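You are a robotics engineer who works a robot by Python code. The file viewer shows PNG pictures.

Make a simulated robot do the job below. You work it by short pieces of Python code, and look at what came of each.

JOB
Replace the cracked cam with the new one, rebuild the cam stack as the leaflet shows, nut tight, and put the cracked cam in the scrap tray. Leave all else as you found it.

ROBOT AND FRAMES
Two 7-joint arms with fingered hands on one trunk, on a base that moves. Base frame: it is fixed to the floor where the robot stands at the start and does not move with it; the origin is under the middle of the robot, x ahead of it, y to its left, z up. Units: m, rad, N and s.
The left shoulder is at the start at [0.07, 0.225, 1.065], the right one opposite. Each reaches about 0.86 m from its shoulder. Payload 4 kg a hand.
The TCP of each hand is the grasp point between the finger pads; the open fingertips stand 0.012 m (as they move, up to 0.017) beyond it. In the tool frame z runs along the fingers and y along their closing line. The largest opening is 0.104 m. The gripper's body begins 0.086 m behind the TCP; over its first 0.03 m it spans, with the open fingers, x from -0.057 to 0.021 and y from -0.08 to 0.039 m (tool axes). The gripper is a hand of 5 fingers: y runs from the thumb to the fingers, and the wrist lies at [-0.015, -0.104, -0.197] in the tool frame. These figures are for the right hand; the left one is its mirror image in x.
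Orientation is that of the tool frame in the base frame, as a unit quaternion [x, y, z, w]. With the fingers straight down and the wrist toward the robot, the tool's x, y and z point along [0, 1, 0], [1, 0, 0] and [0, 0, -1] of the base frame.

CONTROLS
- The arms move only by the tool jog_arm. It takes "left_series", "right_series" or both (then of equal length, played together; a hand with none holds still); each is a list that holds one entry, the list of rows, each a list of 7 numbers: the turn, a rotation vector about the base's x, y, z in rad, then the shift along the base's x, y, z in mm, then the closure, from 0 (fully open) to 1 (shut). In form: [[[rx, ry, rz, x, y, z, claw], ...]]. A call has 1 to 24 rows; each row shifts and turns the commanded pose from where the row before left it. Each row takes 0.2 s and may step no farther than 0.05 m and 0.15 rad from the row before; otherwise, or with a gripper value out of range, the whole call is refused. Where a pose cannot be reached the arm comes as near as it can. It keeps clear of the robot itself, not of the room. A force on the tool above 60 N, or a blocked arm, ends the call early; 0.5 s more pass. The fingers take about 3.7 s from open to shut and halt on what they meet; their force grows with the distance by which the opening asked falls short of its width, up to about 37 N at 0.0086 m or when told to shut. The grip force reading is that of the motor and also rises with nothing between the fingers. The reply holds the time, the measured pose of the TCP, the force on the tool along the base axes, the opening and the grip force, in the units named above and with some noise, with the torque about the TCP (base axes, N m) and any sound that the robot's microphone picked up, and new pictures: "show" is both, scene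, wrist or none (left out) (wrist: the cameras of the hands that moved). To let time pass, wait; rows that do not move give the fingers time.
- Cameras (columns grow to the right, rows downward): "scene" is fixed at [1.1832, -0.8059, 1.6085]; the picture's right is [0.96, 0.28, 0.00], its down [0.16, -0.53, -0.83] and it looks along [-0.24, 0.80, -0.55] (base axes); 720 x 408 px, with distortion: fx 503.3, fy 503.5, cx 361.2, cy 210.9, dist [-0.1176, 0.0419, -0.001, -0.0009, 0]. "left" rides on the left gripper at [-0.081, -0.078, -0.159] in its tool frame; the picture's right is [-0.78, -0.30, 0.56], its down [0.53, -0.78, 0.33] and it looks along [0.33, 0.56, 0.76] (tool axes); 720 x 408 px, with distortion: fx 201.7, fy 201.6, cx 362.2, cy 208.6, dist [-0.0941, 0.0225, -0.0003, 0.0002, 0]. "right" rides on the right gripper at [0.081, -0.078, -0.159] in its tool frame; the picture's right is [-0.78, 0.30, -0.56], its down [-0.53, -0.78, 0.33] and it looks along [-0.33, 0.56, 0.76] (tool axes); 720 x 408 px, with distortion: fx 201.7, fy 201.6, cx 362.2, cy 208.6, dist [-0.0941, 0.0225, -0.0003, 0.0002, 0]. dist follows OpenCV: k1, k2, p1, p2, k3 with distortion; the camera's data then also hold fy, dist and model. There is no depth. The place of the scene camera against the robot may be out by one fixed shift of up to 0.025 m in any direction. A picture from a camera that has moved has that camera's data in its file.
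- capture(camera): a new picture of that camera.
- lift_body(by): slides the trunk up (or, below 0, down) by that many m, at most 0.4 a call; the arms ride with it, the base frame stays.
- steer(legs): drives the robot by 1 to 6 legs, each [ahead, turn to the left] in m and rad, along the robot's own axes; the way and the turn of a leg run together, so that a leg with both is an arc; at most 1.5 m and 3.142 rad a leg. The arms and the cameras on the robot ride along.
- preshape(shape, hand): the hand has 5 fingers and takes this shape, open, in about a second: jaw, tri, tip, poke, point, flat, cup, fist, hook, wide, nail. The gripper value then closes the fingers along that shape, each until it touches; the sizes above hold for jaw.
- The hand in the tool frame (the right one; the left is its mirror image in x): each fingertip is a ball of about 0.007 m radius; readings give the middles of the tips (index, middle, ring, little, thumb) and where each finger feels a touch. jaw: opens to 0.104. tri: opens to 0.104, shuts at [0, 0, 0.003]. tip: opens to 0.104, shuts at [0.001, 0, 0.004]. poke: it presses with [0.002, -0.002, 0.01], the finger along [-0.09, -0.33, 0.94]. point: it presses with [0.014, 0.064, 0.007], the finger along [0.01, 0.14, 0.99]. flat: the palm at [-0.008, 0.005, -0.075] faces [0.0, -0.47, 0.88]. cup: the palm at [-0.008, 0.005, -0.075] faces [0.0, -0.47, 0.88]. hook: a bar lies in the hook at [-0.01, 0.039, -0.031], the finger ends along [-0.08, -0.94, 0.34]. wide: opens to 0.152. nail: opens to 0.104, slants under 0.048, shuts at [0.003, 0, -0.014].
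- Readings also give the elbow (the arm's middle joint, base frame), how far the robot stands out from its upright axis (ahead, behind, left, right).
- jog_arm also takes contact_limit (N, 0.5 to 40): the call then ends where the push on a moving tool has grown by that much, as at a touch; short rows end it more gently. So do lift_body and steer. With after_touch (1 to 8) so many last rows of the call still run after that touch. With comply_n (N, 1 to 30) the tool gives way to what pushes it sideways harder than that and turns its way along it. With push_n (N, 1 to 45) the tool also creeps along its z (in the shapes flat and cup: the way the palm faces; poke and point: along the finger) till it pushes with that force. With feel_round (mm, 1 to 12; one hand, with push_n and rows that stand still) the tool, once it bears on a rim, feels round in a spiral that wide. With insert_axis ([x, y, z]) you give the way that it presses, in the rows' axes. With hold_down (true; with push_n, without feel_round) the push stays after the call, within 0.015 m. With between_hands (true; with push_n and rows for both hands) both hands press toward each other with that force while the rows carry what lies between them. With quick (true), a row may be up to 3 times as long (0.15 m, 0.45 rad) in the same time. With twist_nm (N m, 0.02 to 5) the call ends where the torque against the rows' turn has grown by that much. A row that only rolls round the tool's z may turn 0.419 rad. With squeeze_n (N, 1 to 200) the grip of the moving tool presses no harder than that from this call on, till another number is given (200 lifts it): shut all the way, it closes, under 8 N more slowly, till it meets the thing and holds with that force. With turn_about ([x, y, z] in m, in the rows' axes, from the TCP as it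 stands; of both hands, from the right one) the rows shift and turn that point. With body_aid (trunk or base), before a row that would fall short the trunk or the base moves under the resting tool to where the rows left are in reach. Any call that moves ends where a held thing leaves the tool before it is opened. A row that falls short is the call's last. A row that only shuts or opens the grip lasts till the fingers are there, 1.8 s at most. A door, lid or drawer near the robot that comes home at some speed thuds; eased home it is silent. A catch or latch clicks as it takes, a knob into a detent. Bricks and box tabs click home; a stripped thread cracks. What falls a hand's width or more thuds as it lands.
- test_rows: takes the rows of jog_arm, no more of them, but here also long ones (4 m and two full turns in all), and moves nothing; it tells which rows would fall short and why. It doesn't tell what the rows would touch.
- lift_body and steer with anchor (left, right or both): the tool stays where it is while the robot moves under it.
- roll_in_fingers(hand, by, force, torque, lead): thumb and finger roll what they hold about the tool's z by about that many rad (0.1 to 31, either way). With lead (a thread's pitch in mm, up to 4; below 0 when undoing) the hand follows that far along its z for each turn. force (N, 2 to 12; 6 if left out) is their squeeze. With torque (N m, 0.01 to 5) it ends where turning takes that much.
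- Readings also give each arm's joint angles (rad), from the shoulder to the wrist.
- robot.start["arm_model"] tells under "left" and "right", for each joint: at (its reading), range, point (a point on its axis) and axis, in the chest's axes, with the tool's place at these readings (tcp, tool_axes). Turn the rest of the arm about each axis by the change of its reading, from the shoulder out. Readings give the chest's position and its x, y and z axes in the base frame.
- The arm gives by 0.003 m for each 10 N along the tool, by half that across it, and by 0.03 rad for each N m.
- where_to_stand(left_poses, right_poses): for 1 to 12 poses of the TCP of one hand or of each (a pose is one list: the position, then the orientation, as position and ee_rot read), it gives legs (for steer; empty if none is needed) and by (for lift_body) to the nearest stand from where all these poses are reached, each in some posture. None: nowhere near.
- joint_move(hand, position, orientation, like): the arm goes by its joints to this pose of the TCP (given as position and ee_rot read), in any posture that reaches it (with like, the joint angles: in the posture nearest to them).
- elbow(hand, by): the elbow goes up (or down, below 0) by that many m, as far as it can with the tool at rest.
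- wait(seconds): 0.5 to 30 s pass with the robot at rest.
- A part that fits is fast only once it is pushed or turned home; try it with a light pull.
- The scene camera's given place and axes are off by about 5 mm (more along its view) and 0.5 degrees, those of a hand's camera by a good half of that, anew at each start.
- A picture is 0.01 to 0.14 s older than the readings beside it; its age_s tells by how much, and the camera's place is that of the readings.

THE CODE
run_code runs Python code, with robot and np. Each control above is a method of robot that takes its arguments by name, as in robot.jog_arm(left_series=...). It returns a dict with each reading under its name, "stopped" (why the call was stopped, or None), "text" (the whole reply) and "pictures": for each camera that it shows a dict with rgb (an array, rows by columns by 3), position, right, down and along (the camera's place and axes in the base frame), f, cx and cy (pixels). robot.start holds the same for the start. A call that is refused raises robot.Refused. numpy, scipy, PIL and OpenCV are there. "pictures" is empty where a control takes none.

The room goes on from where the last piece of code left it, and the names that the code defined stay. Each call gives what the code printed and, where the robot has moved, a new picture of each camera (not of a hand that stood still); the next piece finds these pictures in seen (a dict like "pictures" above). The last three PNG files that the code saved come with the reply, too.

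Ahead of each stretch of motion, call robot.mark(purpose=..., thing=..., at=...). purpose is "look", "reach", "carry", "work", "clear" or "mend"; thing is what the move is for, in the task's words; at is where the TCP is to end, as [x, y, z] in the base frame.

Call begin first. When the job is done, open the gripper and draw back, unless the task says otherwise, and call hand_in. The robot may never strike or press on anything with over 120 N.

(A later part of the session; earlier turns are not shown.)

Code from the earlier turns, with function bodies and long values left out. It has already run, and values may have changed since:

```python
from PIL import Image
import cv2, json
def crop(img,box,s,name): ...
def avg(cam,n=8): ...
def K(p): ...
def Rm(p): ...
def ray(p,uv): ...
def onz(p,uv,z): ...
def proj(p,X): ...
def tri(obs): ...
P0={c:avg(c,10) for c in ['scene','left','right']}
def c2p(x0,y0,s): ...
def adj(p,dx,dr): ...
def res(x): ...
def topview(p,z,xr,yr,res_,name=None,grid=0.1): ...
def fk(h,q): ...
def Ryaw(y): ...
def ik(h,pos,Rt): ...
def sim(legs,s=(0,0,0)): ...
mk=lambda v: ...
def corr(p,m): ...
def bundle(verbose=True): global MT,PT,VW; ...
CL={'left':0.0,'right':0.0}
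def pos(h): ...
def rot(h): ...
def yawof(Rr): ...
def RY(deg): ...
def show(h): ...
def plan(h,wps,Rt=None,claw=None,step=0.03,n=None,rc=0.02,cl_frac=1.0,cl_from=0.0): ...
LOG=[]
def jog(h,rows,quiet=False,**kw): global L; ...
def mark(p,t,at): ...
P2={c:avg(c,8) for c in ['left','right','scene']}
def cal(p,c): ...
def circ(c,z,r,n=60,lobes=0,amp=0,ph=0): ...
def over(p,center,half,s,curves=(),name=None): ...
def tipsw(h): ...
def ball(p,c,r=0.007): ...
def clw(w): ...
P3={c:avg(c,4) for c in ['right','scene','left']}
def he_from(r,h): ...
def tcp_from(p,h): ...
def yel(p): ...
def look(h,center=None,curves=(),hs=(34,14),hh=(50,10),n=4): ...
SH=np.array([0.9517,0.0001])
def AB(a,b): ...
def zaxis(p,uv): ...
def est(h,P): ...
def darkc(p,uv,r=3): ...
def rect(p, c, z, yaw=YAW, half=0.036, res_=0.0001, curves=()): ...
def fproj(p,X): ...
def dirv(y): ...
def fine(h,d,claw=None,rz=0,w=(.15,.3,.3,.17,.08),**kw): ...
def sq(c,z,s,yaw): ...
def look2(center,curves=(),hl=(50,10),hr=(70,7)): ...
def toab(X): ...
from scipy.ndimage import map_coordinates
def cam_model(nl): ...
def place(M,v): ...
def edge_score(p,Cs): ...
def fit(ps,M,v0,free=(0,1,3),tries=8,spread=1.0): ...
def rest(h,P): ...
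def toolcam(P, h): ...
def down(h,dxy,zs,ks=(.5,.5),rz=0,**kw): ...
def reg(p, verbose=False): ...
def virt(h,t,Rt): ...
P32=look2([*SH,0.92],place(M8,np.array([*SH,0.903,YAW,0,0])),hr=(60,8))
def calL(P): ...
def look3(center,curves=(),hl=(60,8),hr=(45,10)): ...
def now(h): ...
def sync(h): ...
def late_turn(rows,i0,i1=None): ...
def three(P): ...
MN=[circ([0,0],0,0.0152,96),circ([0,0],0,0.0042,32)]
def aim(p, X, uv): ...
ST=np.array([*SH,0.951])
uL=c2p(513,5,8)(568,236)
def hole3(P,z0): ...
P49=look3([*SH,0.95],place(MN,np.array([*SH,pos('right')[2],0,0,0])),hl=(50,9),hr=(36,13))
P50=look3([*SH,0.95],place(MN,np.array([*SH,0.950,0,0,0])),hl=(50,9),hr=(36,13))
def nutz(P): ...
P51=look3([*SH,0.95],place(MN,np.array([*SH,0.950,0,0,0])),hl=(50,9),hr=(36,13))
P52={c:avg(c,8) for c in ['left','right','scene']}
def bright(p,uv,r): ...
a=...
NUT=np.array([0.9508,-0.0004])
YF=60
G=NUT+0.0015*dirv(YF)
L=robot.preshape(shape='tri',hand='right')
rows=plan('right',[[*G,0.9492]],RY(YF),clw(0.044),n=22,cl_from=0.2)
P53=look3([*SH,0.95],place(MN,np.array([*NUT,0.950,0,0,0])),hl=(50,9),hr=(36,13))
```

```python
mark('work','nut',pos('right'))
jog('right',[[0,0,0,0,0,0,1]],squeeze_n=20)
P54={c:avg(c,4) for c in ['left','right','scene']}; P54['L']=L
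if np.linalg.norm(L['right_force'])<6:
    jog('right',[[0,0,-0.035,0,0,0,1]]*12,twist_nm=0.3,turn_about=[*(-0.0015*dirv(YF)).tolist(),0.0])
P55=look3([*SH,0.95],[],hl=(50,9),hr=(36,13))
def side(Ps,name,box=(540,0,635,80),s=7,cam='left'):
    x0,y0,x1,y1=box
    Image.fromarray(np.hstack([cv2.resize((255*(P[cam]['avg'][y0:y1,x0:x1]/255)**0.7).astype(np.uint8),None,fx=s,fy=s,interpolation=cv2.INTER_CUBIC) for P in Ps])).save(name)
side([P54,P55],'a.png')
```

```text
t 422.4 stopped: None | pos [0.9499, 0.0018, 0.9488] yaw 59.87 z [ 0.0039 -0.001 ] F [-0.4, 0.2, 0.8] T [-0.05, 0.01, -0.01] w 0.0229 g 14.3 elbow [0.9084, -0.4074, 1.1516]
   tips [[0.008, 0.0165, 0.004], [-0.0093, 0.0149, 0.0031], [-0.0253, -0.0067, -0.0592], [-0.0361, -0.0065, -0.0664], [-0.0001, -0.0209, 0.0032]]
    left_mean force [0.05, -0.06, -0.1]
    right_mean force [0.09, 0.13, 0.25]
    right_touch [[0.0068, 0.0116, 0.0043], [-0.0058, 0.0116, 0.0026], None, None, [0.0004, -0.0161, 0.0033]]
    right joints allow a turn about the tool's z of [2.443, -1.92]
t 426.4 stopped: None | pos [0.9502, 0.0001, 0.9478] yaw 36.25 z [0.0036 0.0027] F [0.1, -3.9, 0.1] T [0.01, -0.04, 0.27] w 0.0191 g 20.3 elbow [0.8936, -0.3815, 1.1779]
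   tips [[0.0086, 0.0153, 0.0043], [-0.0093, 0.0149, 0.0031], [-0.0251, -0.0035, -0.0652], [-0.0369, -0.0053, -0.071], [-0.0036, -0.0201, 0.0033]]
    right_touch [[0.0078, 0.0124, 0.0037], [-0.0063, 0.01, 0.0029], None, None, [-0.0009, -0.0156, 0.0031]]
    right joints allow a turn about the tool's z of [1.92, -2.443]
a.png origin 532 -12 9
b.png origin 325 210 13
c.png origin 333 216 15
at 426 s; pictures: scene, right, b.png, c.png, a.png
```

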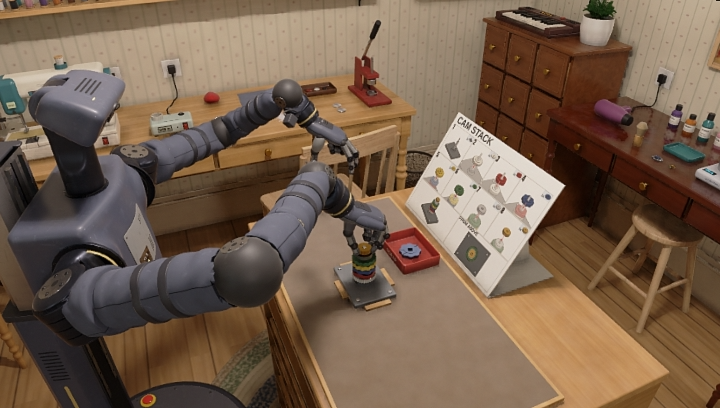

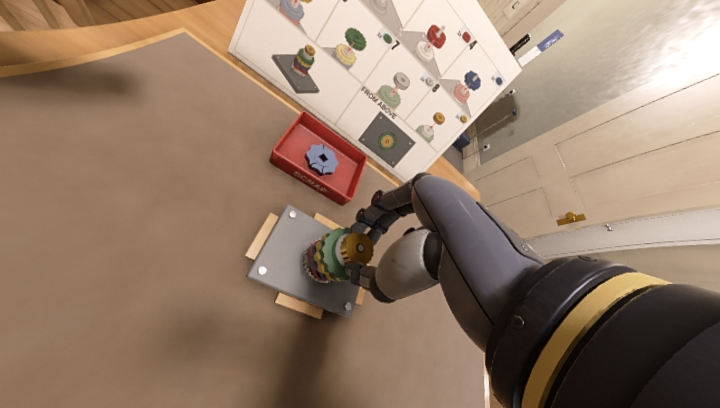

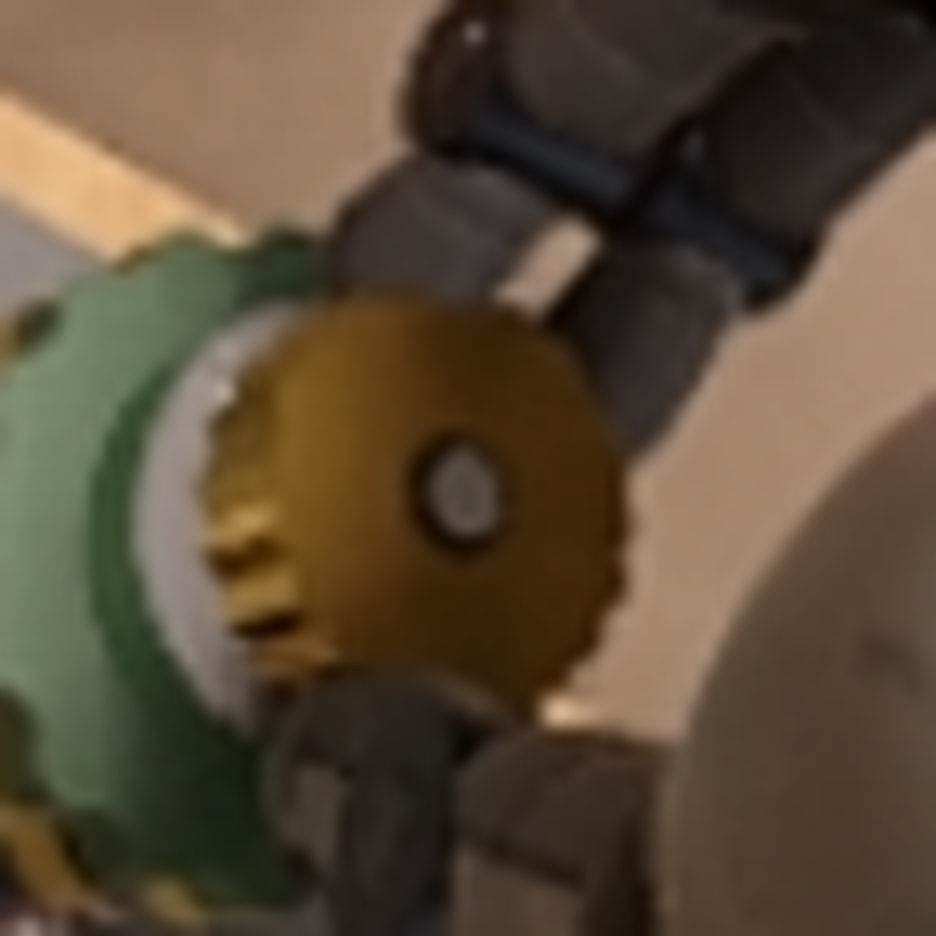

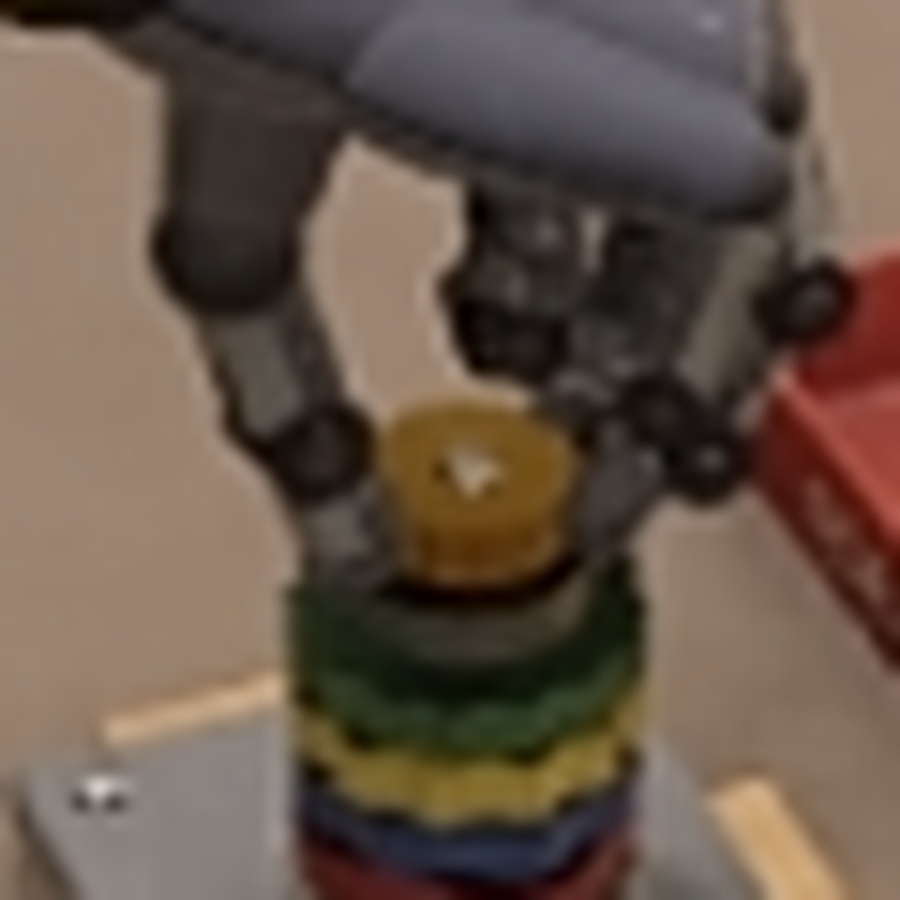

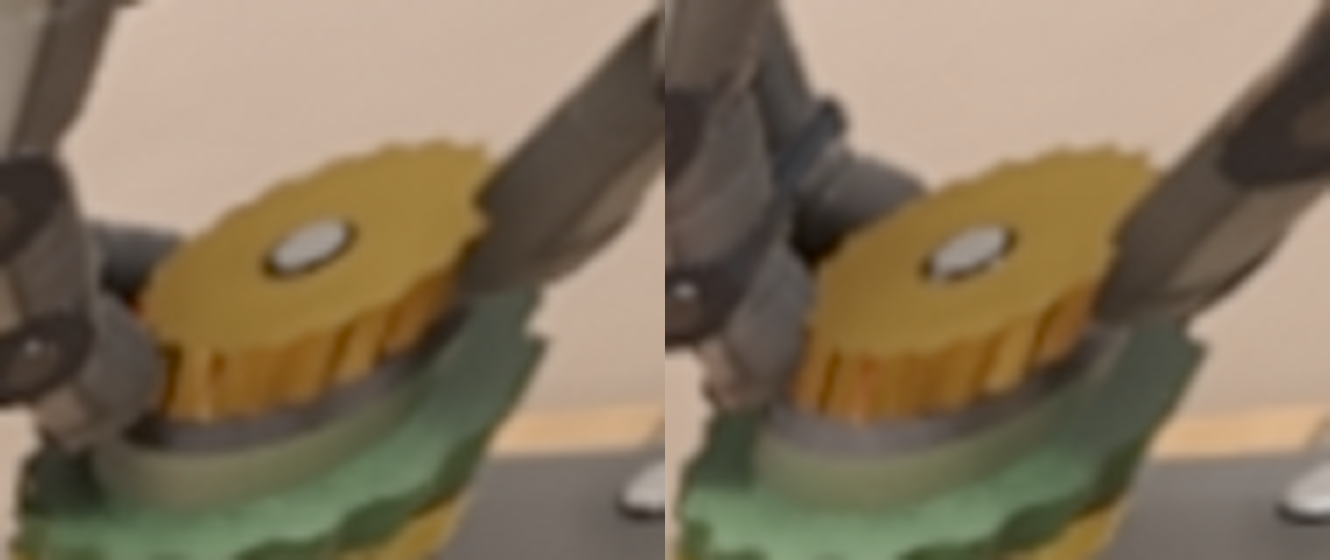

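```python
def knurl(p,z,ang=(0,360),N_=None,c0=None):
    v=fit([p],[circ([0,0],0,0.0148,96),circ([0,0],0,0.0044,32)],[*(SH if c0 is None else c0),z,0,0,0],free=(0,1),tries=10)[0]
    t=np.radians(np.arange(*ang,1.0)); rr=np.linspace(0.0138,0.0160,6)
    X=np.stack([v[0]+np.outer(np.cos(t),rr),v[1]+np.outer(np.sin(t),rr),np.full((len(t),6),z)],-1).reshape(-1,3); q=fproj(p,X)
    g=map_coordinates(np.log(p['avg'][...,2]+12),q.T[::-1],order=3).reshape(len(t),6).mean(1)
    from scipy.ndimage import gaussian_filter1d as gf
    g=(g-gf(g,8))*np.hanning(len(t))
    return {n:(round(abs(c),2),round(np.degrees(np.angle(c))/n%(360/n),1)) for n in ([N_] if N_ else (20,22,24,26,28)) for c in [complex(np.sum(-g*np.exp(1j*n*t)))]}
for nm,P in [('49',P49),('50',P50),('53',P53),('54',P54),('55',P55)]:
    for a in ['position','right','down','along']: P['left'][a]=P32['left'][a]
    z={'49':0.9552,'50':0.952}.get(nm,0.9495)
    print(nm,knurl(aim(calL(P),ST,uL),z,(-115,5)))
print('start',knurl(cal(P3['right'],'right'),0.950,(-70,40)),knurl(cal(P2['right'],'right'),0.950,(-40,40),24))
print('53 right',knurl(cal(P53['right'],'right'),0.950,(-60,50),24))
```

```text
49 {20: (2.88, np.float64(12.8)), 22: (2.16, np.float64(6.8)), 24: (0.85, np.float64(1.4)), 26: (0.13, np.float64(9.0)), 28: (0.08, np.float64(0.6))}
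50 {20: (2.52, np.float64(9.4)), 22: (2.04, np.float64(3.5)), 24: (0.95, np.float64(13.1)), 26: (0.34, np.float64(6.6)), 28: (0.17, np.float64(4.0))}
53 {20: (2.85, np.float64(4.1)), 22: (2.13, np.float64(15.4)), 24: (0.89, np.float64(9.7)), 26: (0.14, np.float64(4.2)), 28: (0.06, np.float64(10.8))}
54 {20: (2.69, np.float64(3.6)), 22: (1.99, np.float64(14.9)), 24: (0.91, np.float64(9.2)), 26: (0.38, np.float64(3.8)), 28: (0.28, np.float64(12.5))}
55 {20: (2.71, np.float64(0.4)), 22: (2.09, np.float64(12.0)), 24: (0.95, np.float64(7.5)), 26: (0.49, np.float64(5.8)), 28: (0.4, np.float64(3.4))}
start {20: (8.47, np.float64(3.1)), 22: (7.12, np.float64(1.4)), 24: (3.42, np.float64(0.1)), 26: (0.18, np.float64(13.5)), 28: (1.29, np.float64(4.2))} {24: (2.12, np.float64(2.6))}
53 right {24: (3.71, np.float64(3.8))}
at 426 s; pictures: none, as the robot has not moved
```

```python
WR=np.r_[AB(-0.10,-0.33),1.02]
mark('clear','nut',WR)
jog('right',[[0,0,0,0,0,0,clw(0.045)]]); sync('right')
rows=plan('right',[[*pos('right')[:2],1.005],WR],None,0.0,rc=0.025,n=16,cl_from=0.1,cl_frac=0.9)
t=robot.test_rows(right_series=[rows])['text']; print(t)
if t.startswith('every'): jog('right',rows)
PE={c:avg(c,8) for c in ['left','right','scene']}; PE['L']=L
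side([P0,PE],'a.png',box=(325,225,445,315),s=6,cam='scene')
crop(PE['left']['rgb'],(395,0,675,180),5,'b.png')
over(cal(PE['right'],'right'),np.array([*SH,0.90]),70,7,[],'c.png')
for k in ['screw_near_left','screw_near_right','screw_far_right']:
    u=fproj(VW['s0'],PT[k])[0]; print(k,[bright(P['scene'],u,2).round(2) for P in (P0,PE)])
print([ (l[3]['clock'],k,l[3][k]) for l in LOG for k in l[3] if 'sound' in k or 'heard' in k])
```

```text
t 428.1 stopped: None | pos [0.9511, 0.0012, 0.9497] yaw 35.84 z [ 0.0045 -0.    ] F [0.3, 0.4, -0.5] T [0.0, 0.02, -0.03] w 0.0453 g 0.1 elbow [0.8939, -0.382, 1.1803]
   tips [[0.0093, 0.0295, 0.004], [-0.0093, 0.0302, 0.004], [-0.0251, -0.0068, -0.0568], [-0.0364, -0.0082, -0.0615], [0.0002, -0.0308, 0.003]]
    left_mean force [0.07, 0.06, 0.14]
    right_mean force [0.27, -0.94, -0.37]
    right joints allow a turn about the tool's z of [1.92, -2.443]
every row is in reach
right fingertips at the last pose, as now bent (base frame): [[1.098, -0.295, 1.015], [1.109, -0.309, 1.015], [1.089, -0.344, 1.076], [1.094, -0.353, 1.081], [1.055, -0.338, 1.016]]
t 431.7 stopped: None | pos [1.079, -0.3208, 1.0203] yaw 35.84 z [0.0036 0.0027] F [-0.3, -0.3, -0.2] T [0.02, 0.0, -0.02] w 0.0978 g 0.0 elbow [0.8293, -0.6336, 1.1271]
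   tips [[0.0091, 0.0541, 0.0039], [-0.0094, 0.0594, 0.0037], [-0.0257, -0.0071, -0.0561], [-0.0364, -0.0082, -0.0615], [0.0005, -0.0591, 0.0024]]
    right joints allow a turn about the tool's z of [2.618, -1.92]
c.png origin 30 -4 7
screw_near_left [array([339.5 , 268.79]), array([339.41, 268.23])]
screw_near_right [array([358.11, 300.26]), array([363.81, 297.2 ])]
screw_far_right [array([390.05, 291.01]), array([387.11, 287.89])]
[]
at 433 s; pictures: scene, right, a.png, b.png, c.png
```

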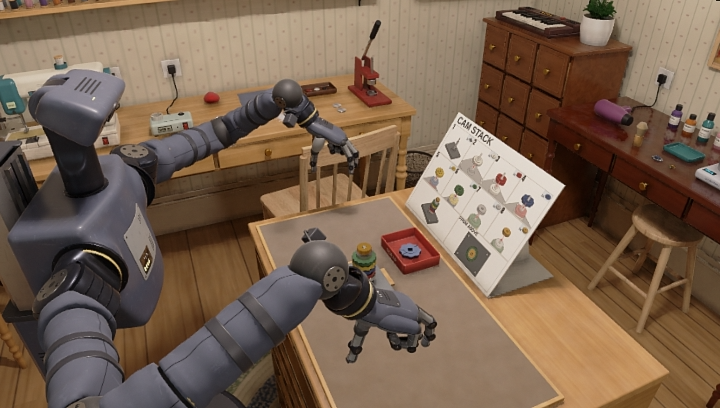

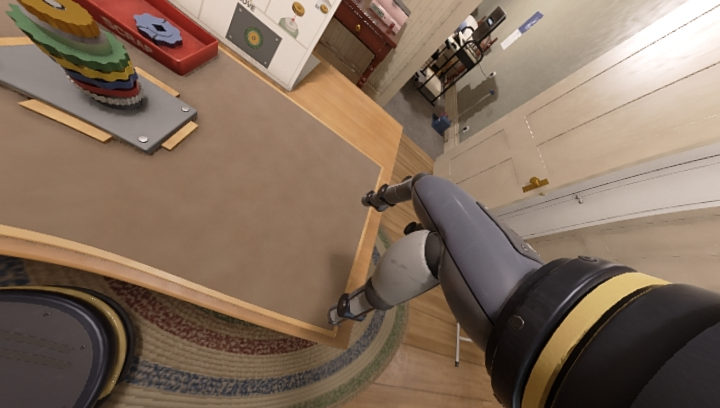

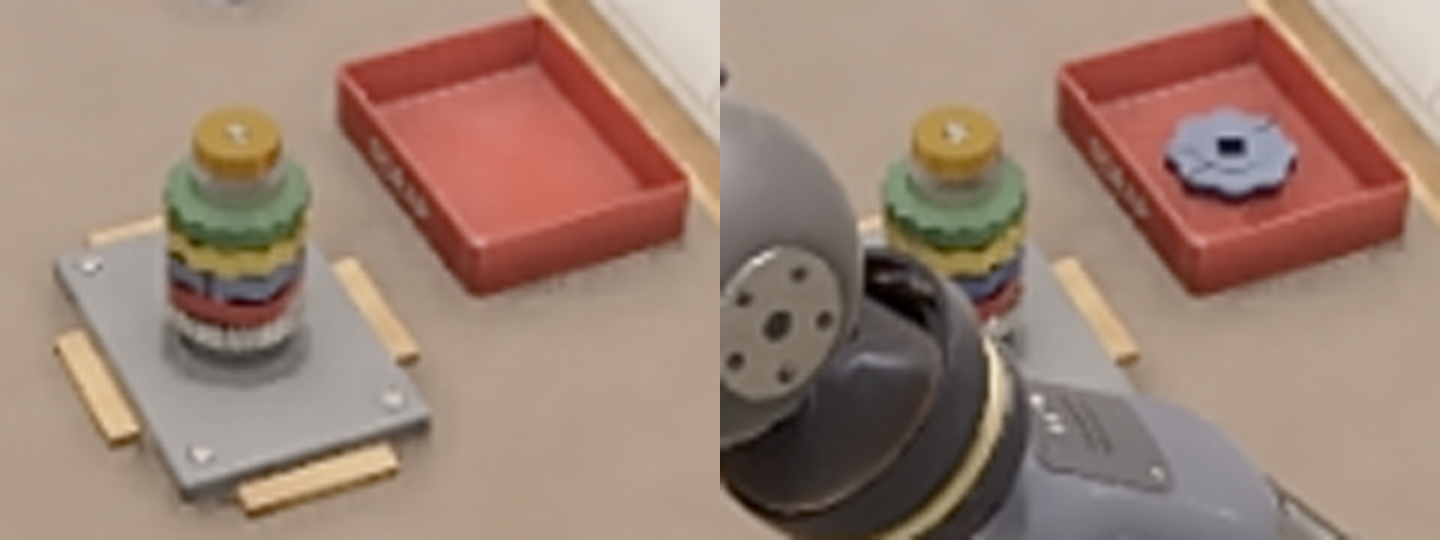

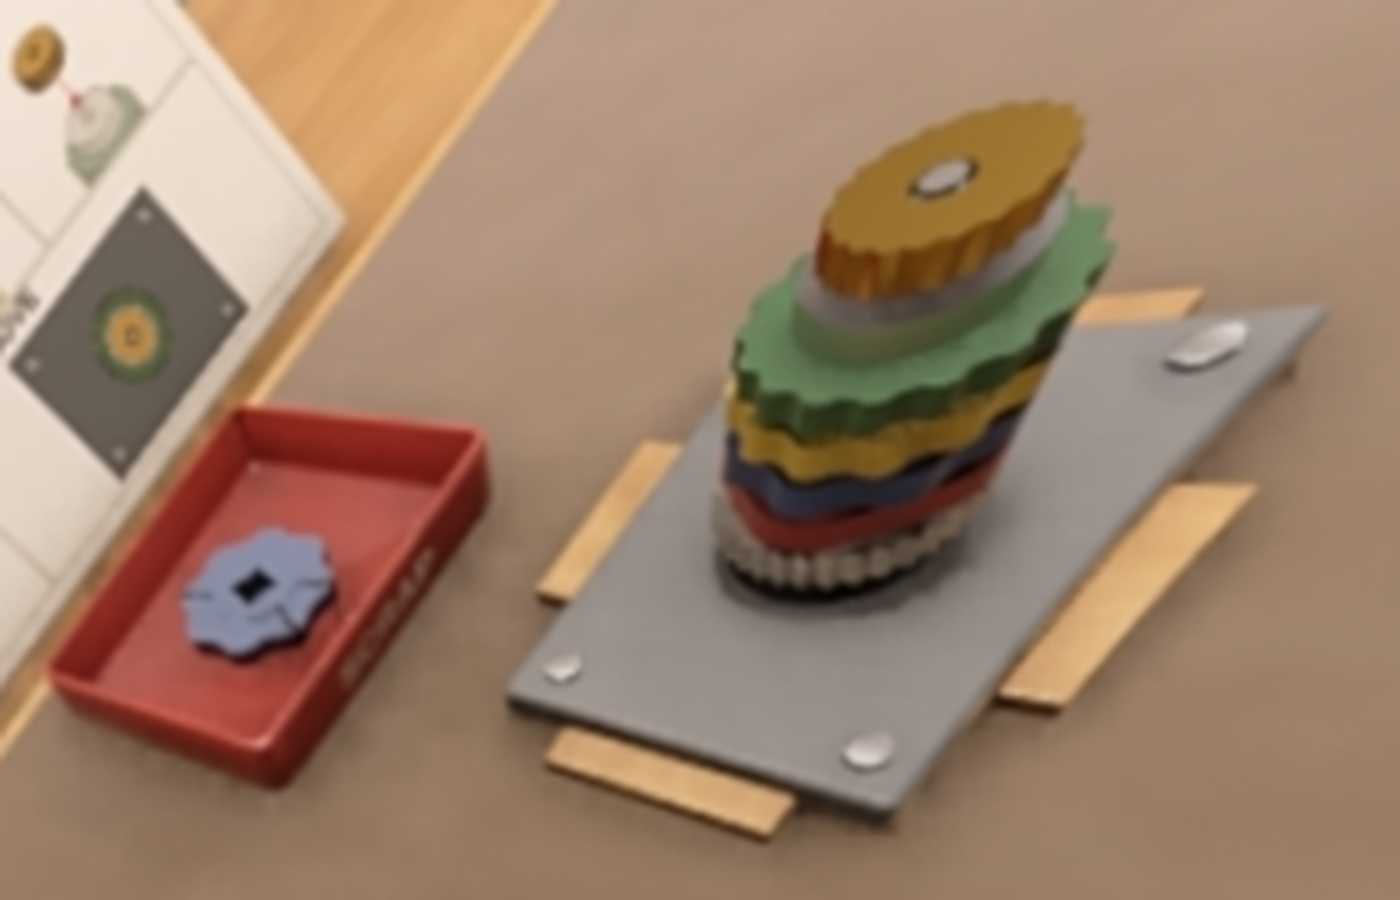

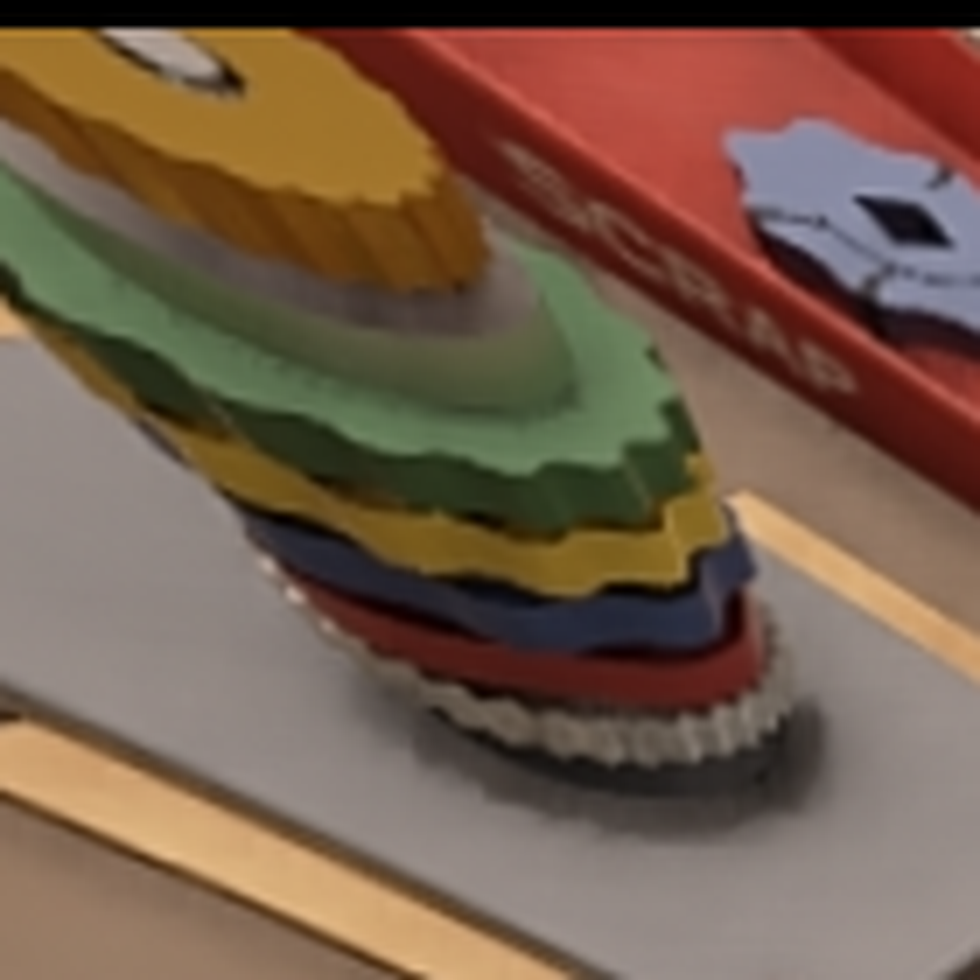

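```python
A=P0['scene']['avg'].mean(-1).astype(np.float32); B=PE['scene']['avg'].mean(-1).astype(np.float32)
for nm,(y0,y1,x0,x1) in {'nut':(240,256,354,374),'green':(254,265,354,378),'tray':(255,278,398,442),'leaflet':(150,290,440,560),'chair':(165,200,300,398)}.items():
    W=np.array([[1,0,x0],[0,1,y0]],np.float32); cc,W=cv2.findTransformECC(A[y0:y1,x0:x1].copy(),B,W,cv2.MOTION_TRANSLATION,(3,100,1e-6),None,1); print(nm,round(cc,3),(W[:,2]-[x0,y0]).round(2))
for a in ['position','right','down','along']: PE['left'][a]=P32['left'][a]
print(knurl(aim(calL(PE),ST,uL),0.9495,(-115,5),20))
```

```text
nut 0.962 [-0.12 -0.19]
green 0.906 [-0.38 -0.35]
tray 0.817 [-0.09 -0.08]
leaflet 1.0 [ 0. -0.]
chair 0.98 [0.02 0.04]
{20: (1.46, np.float64(0.8))}
at 433 s; pictures: none, as the robot has not moved
```

Request:
hand_in()

```text
Handed in.
```

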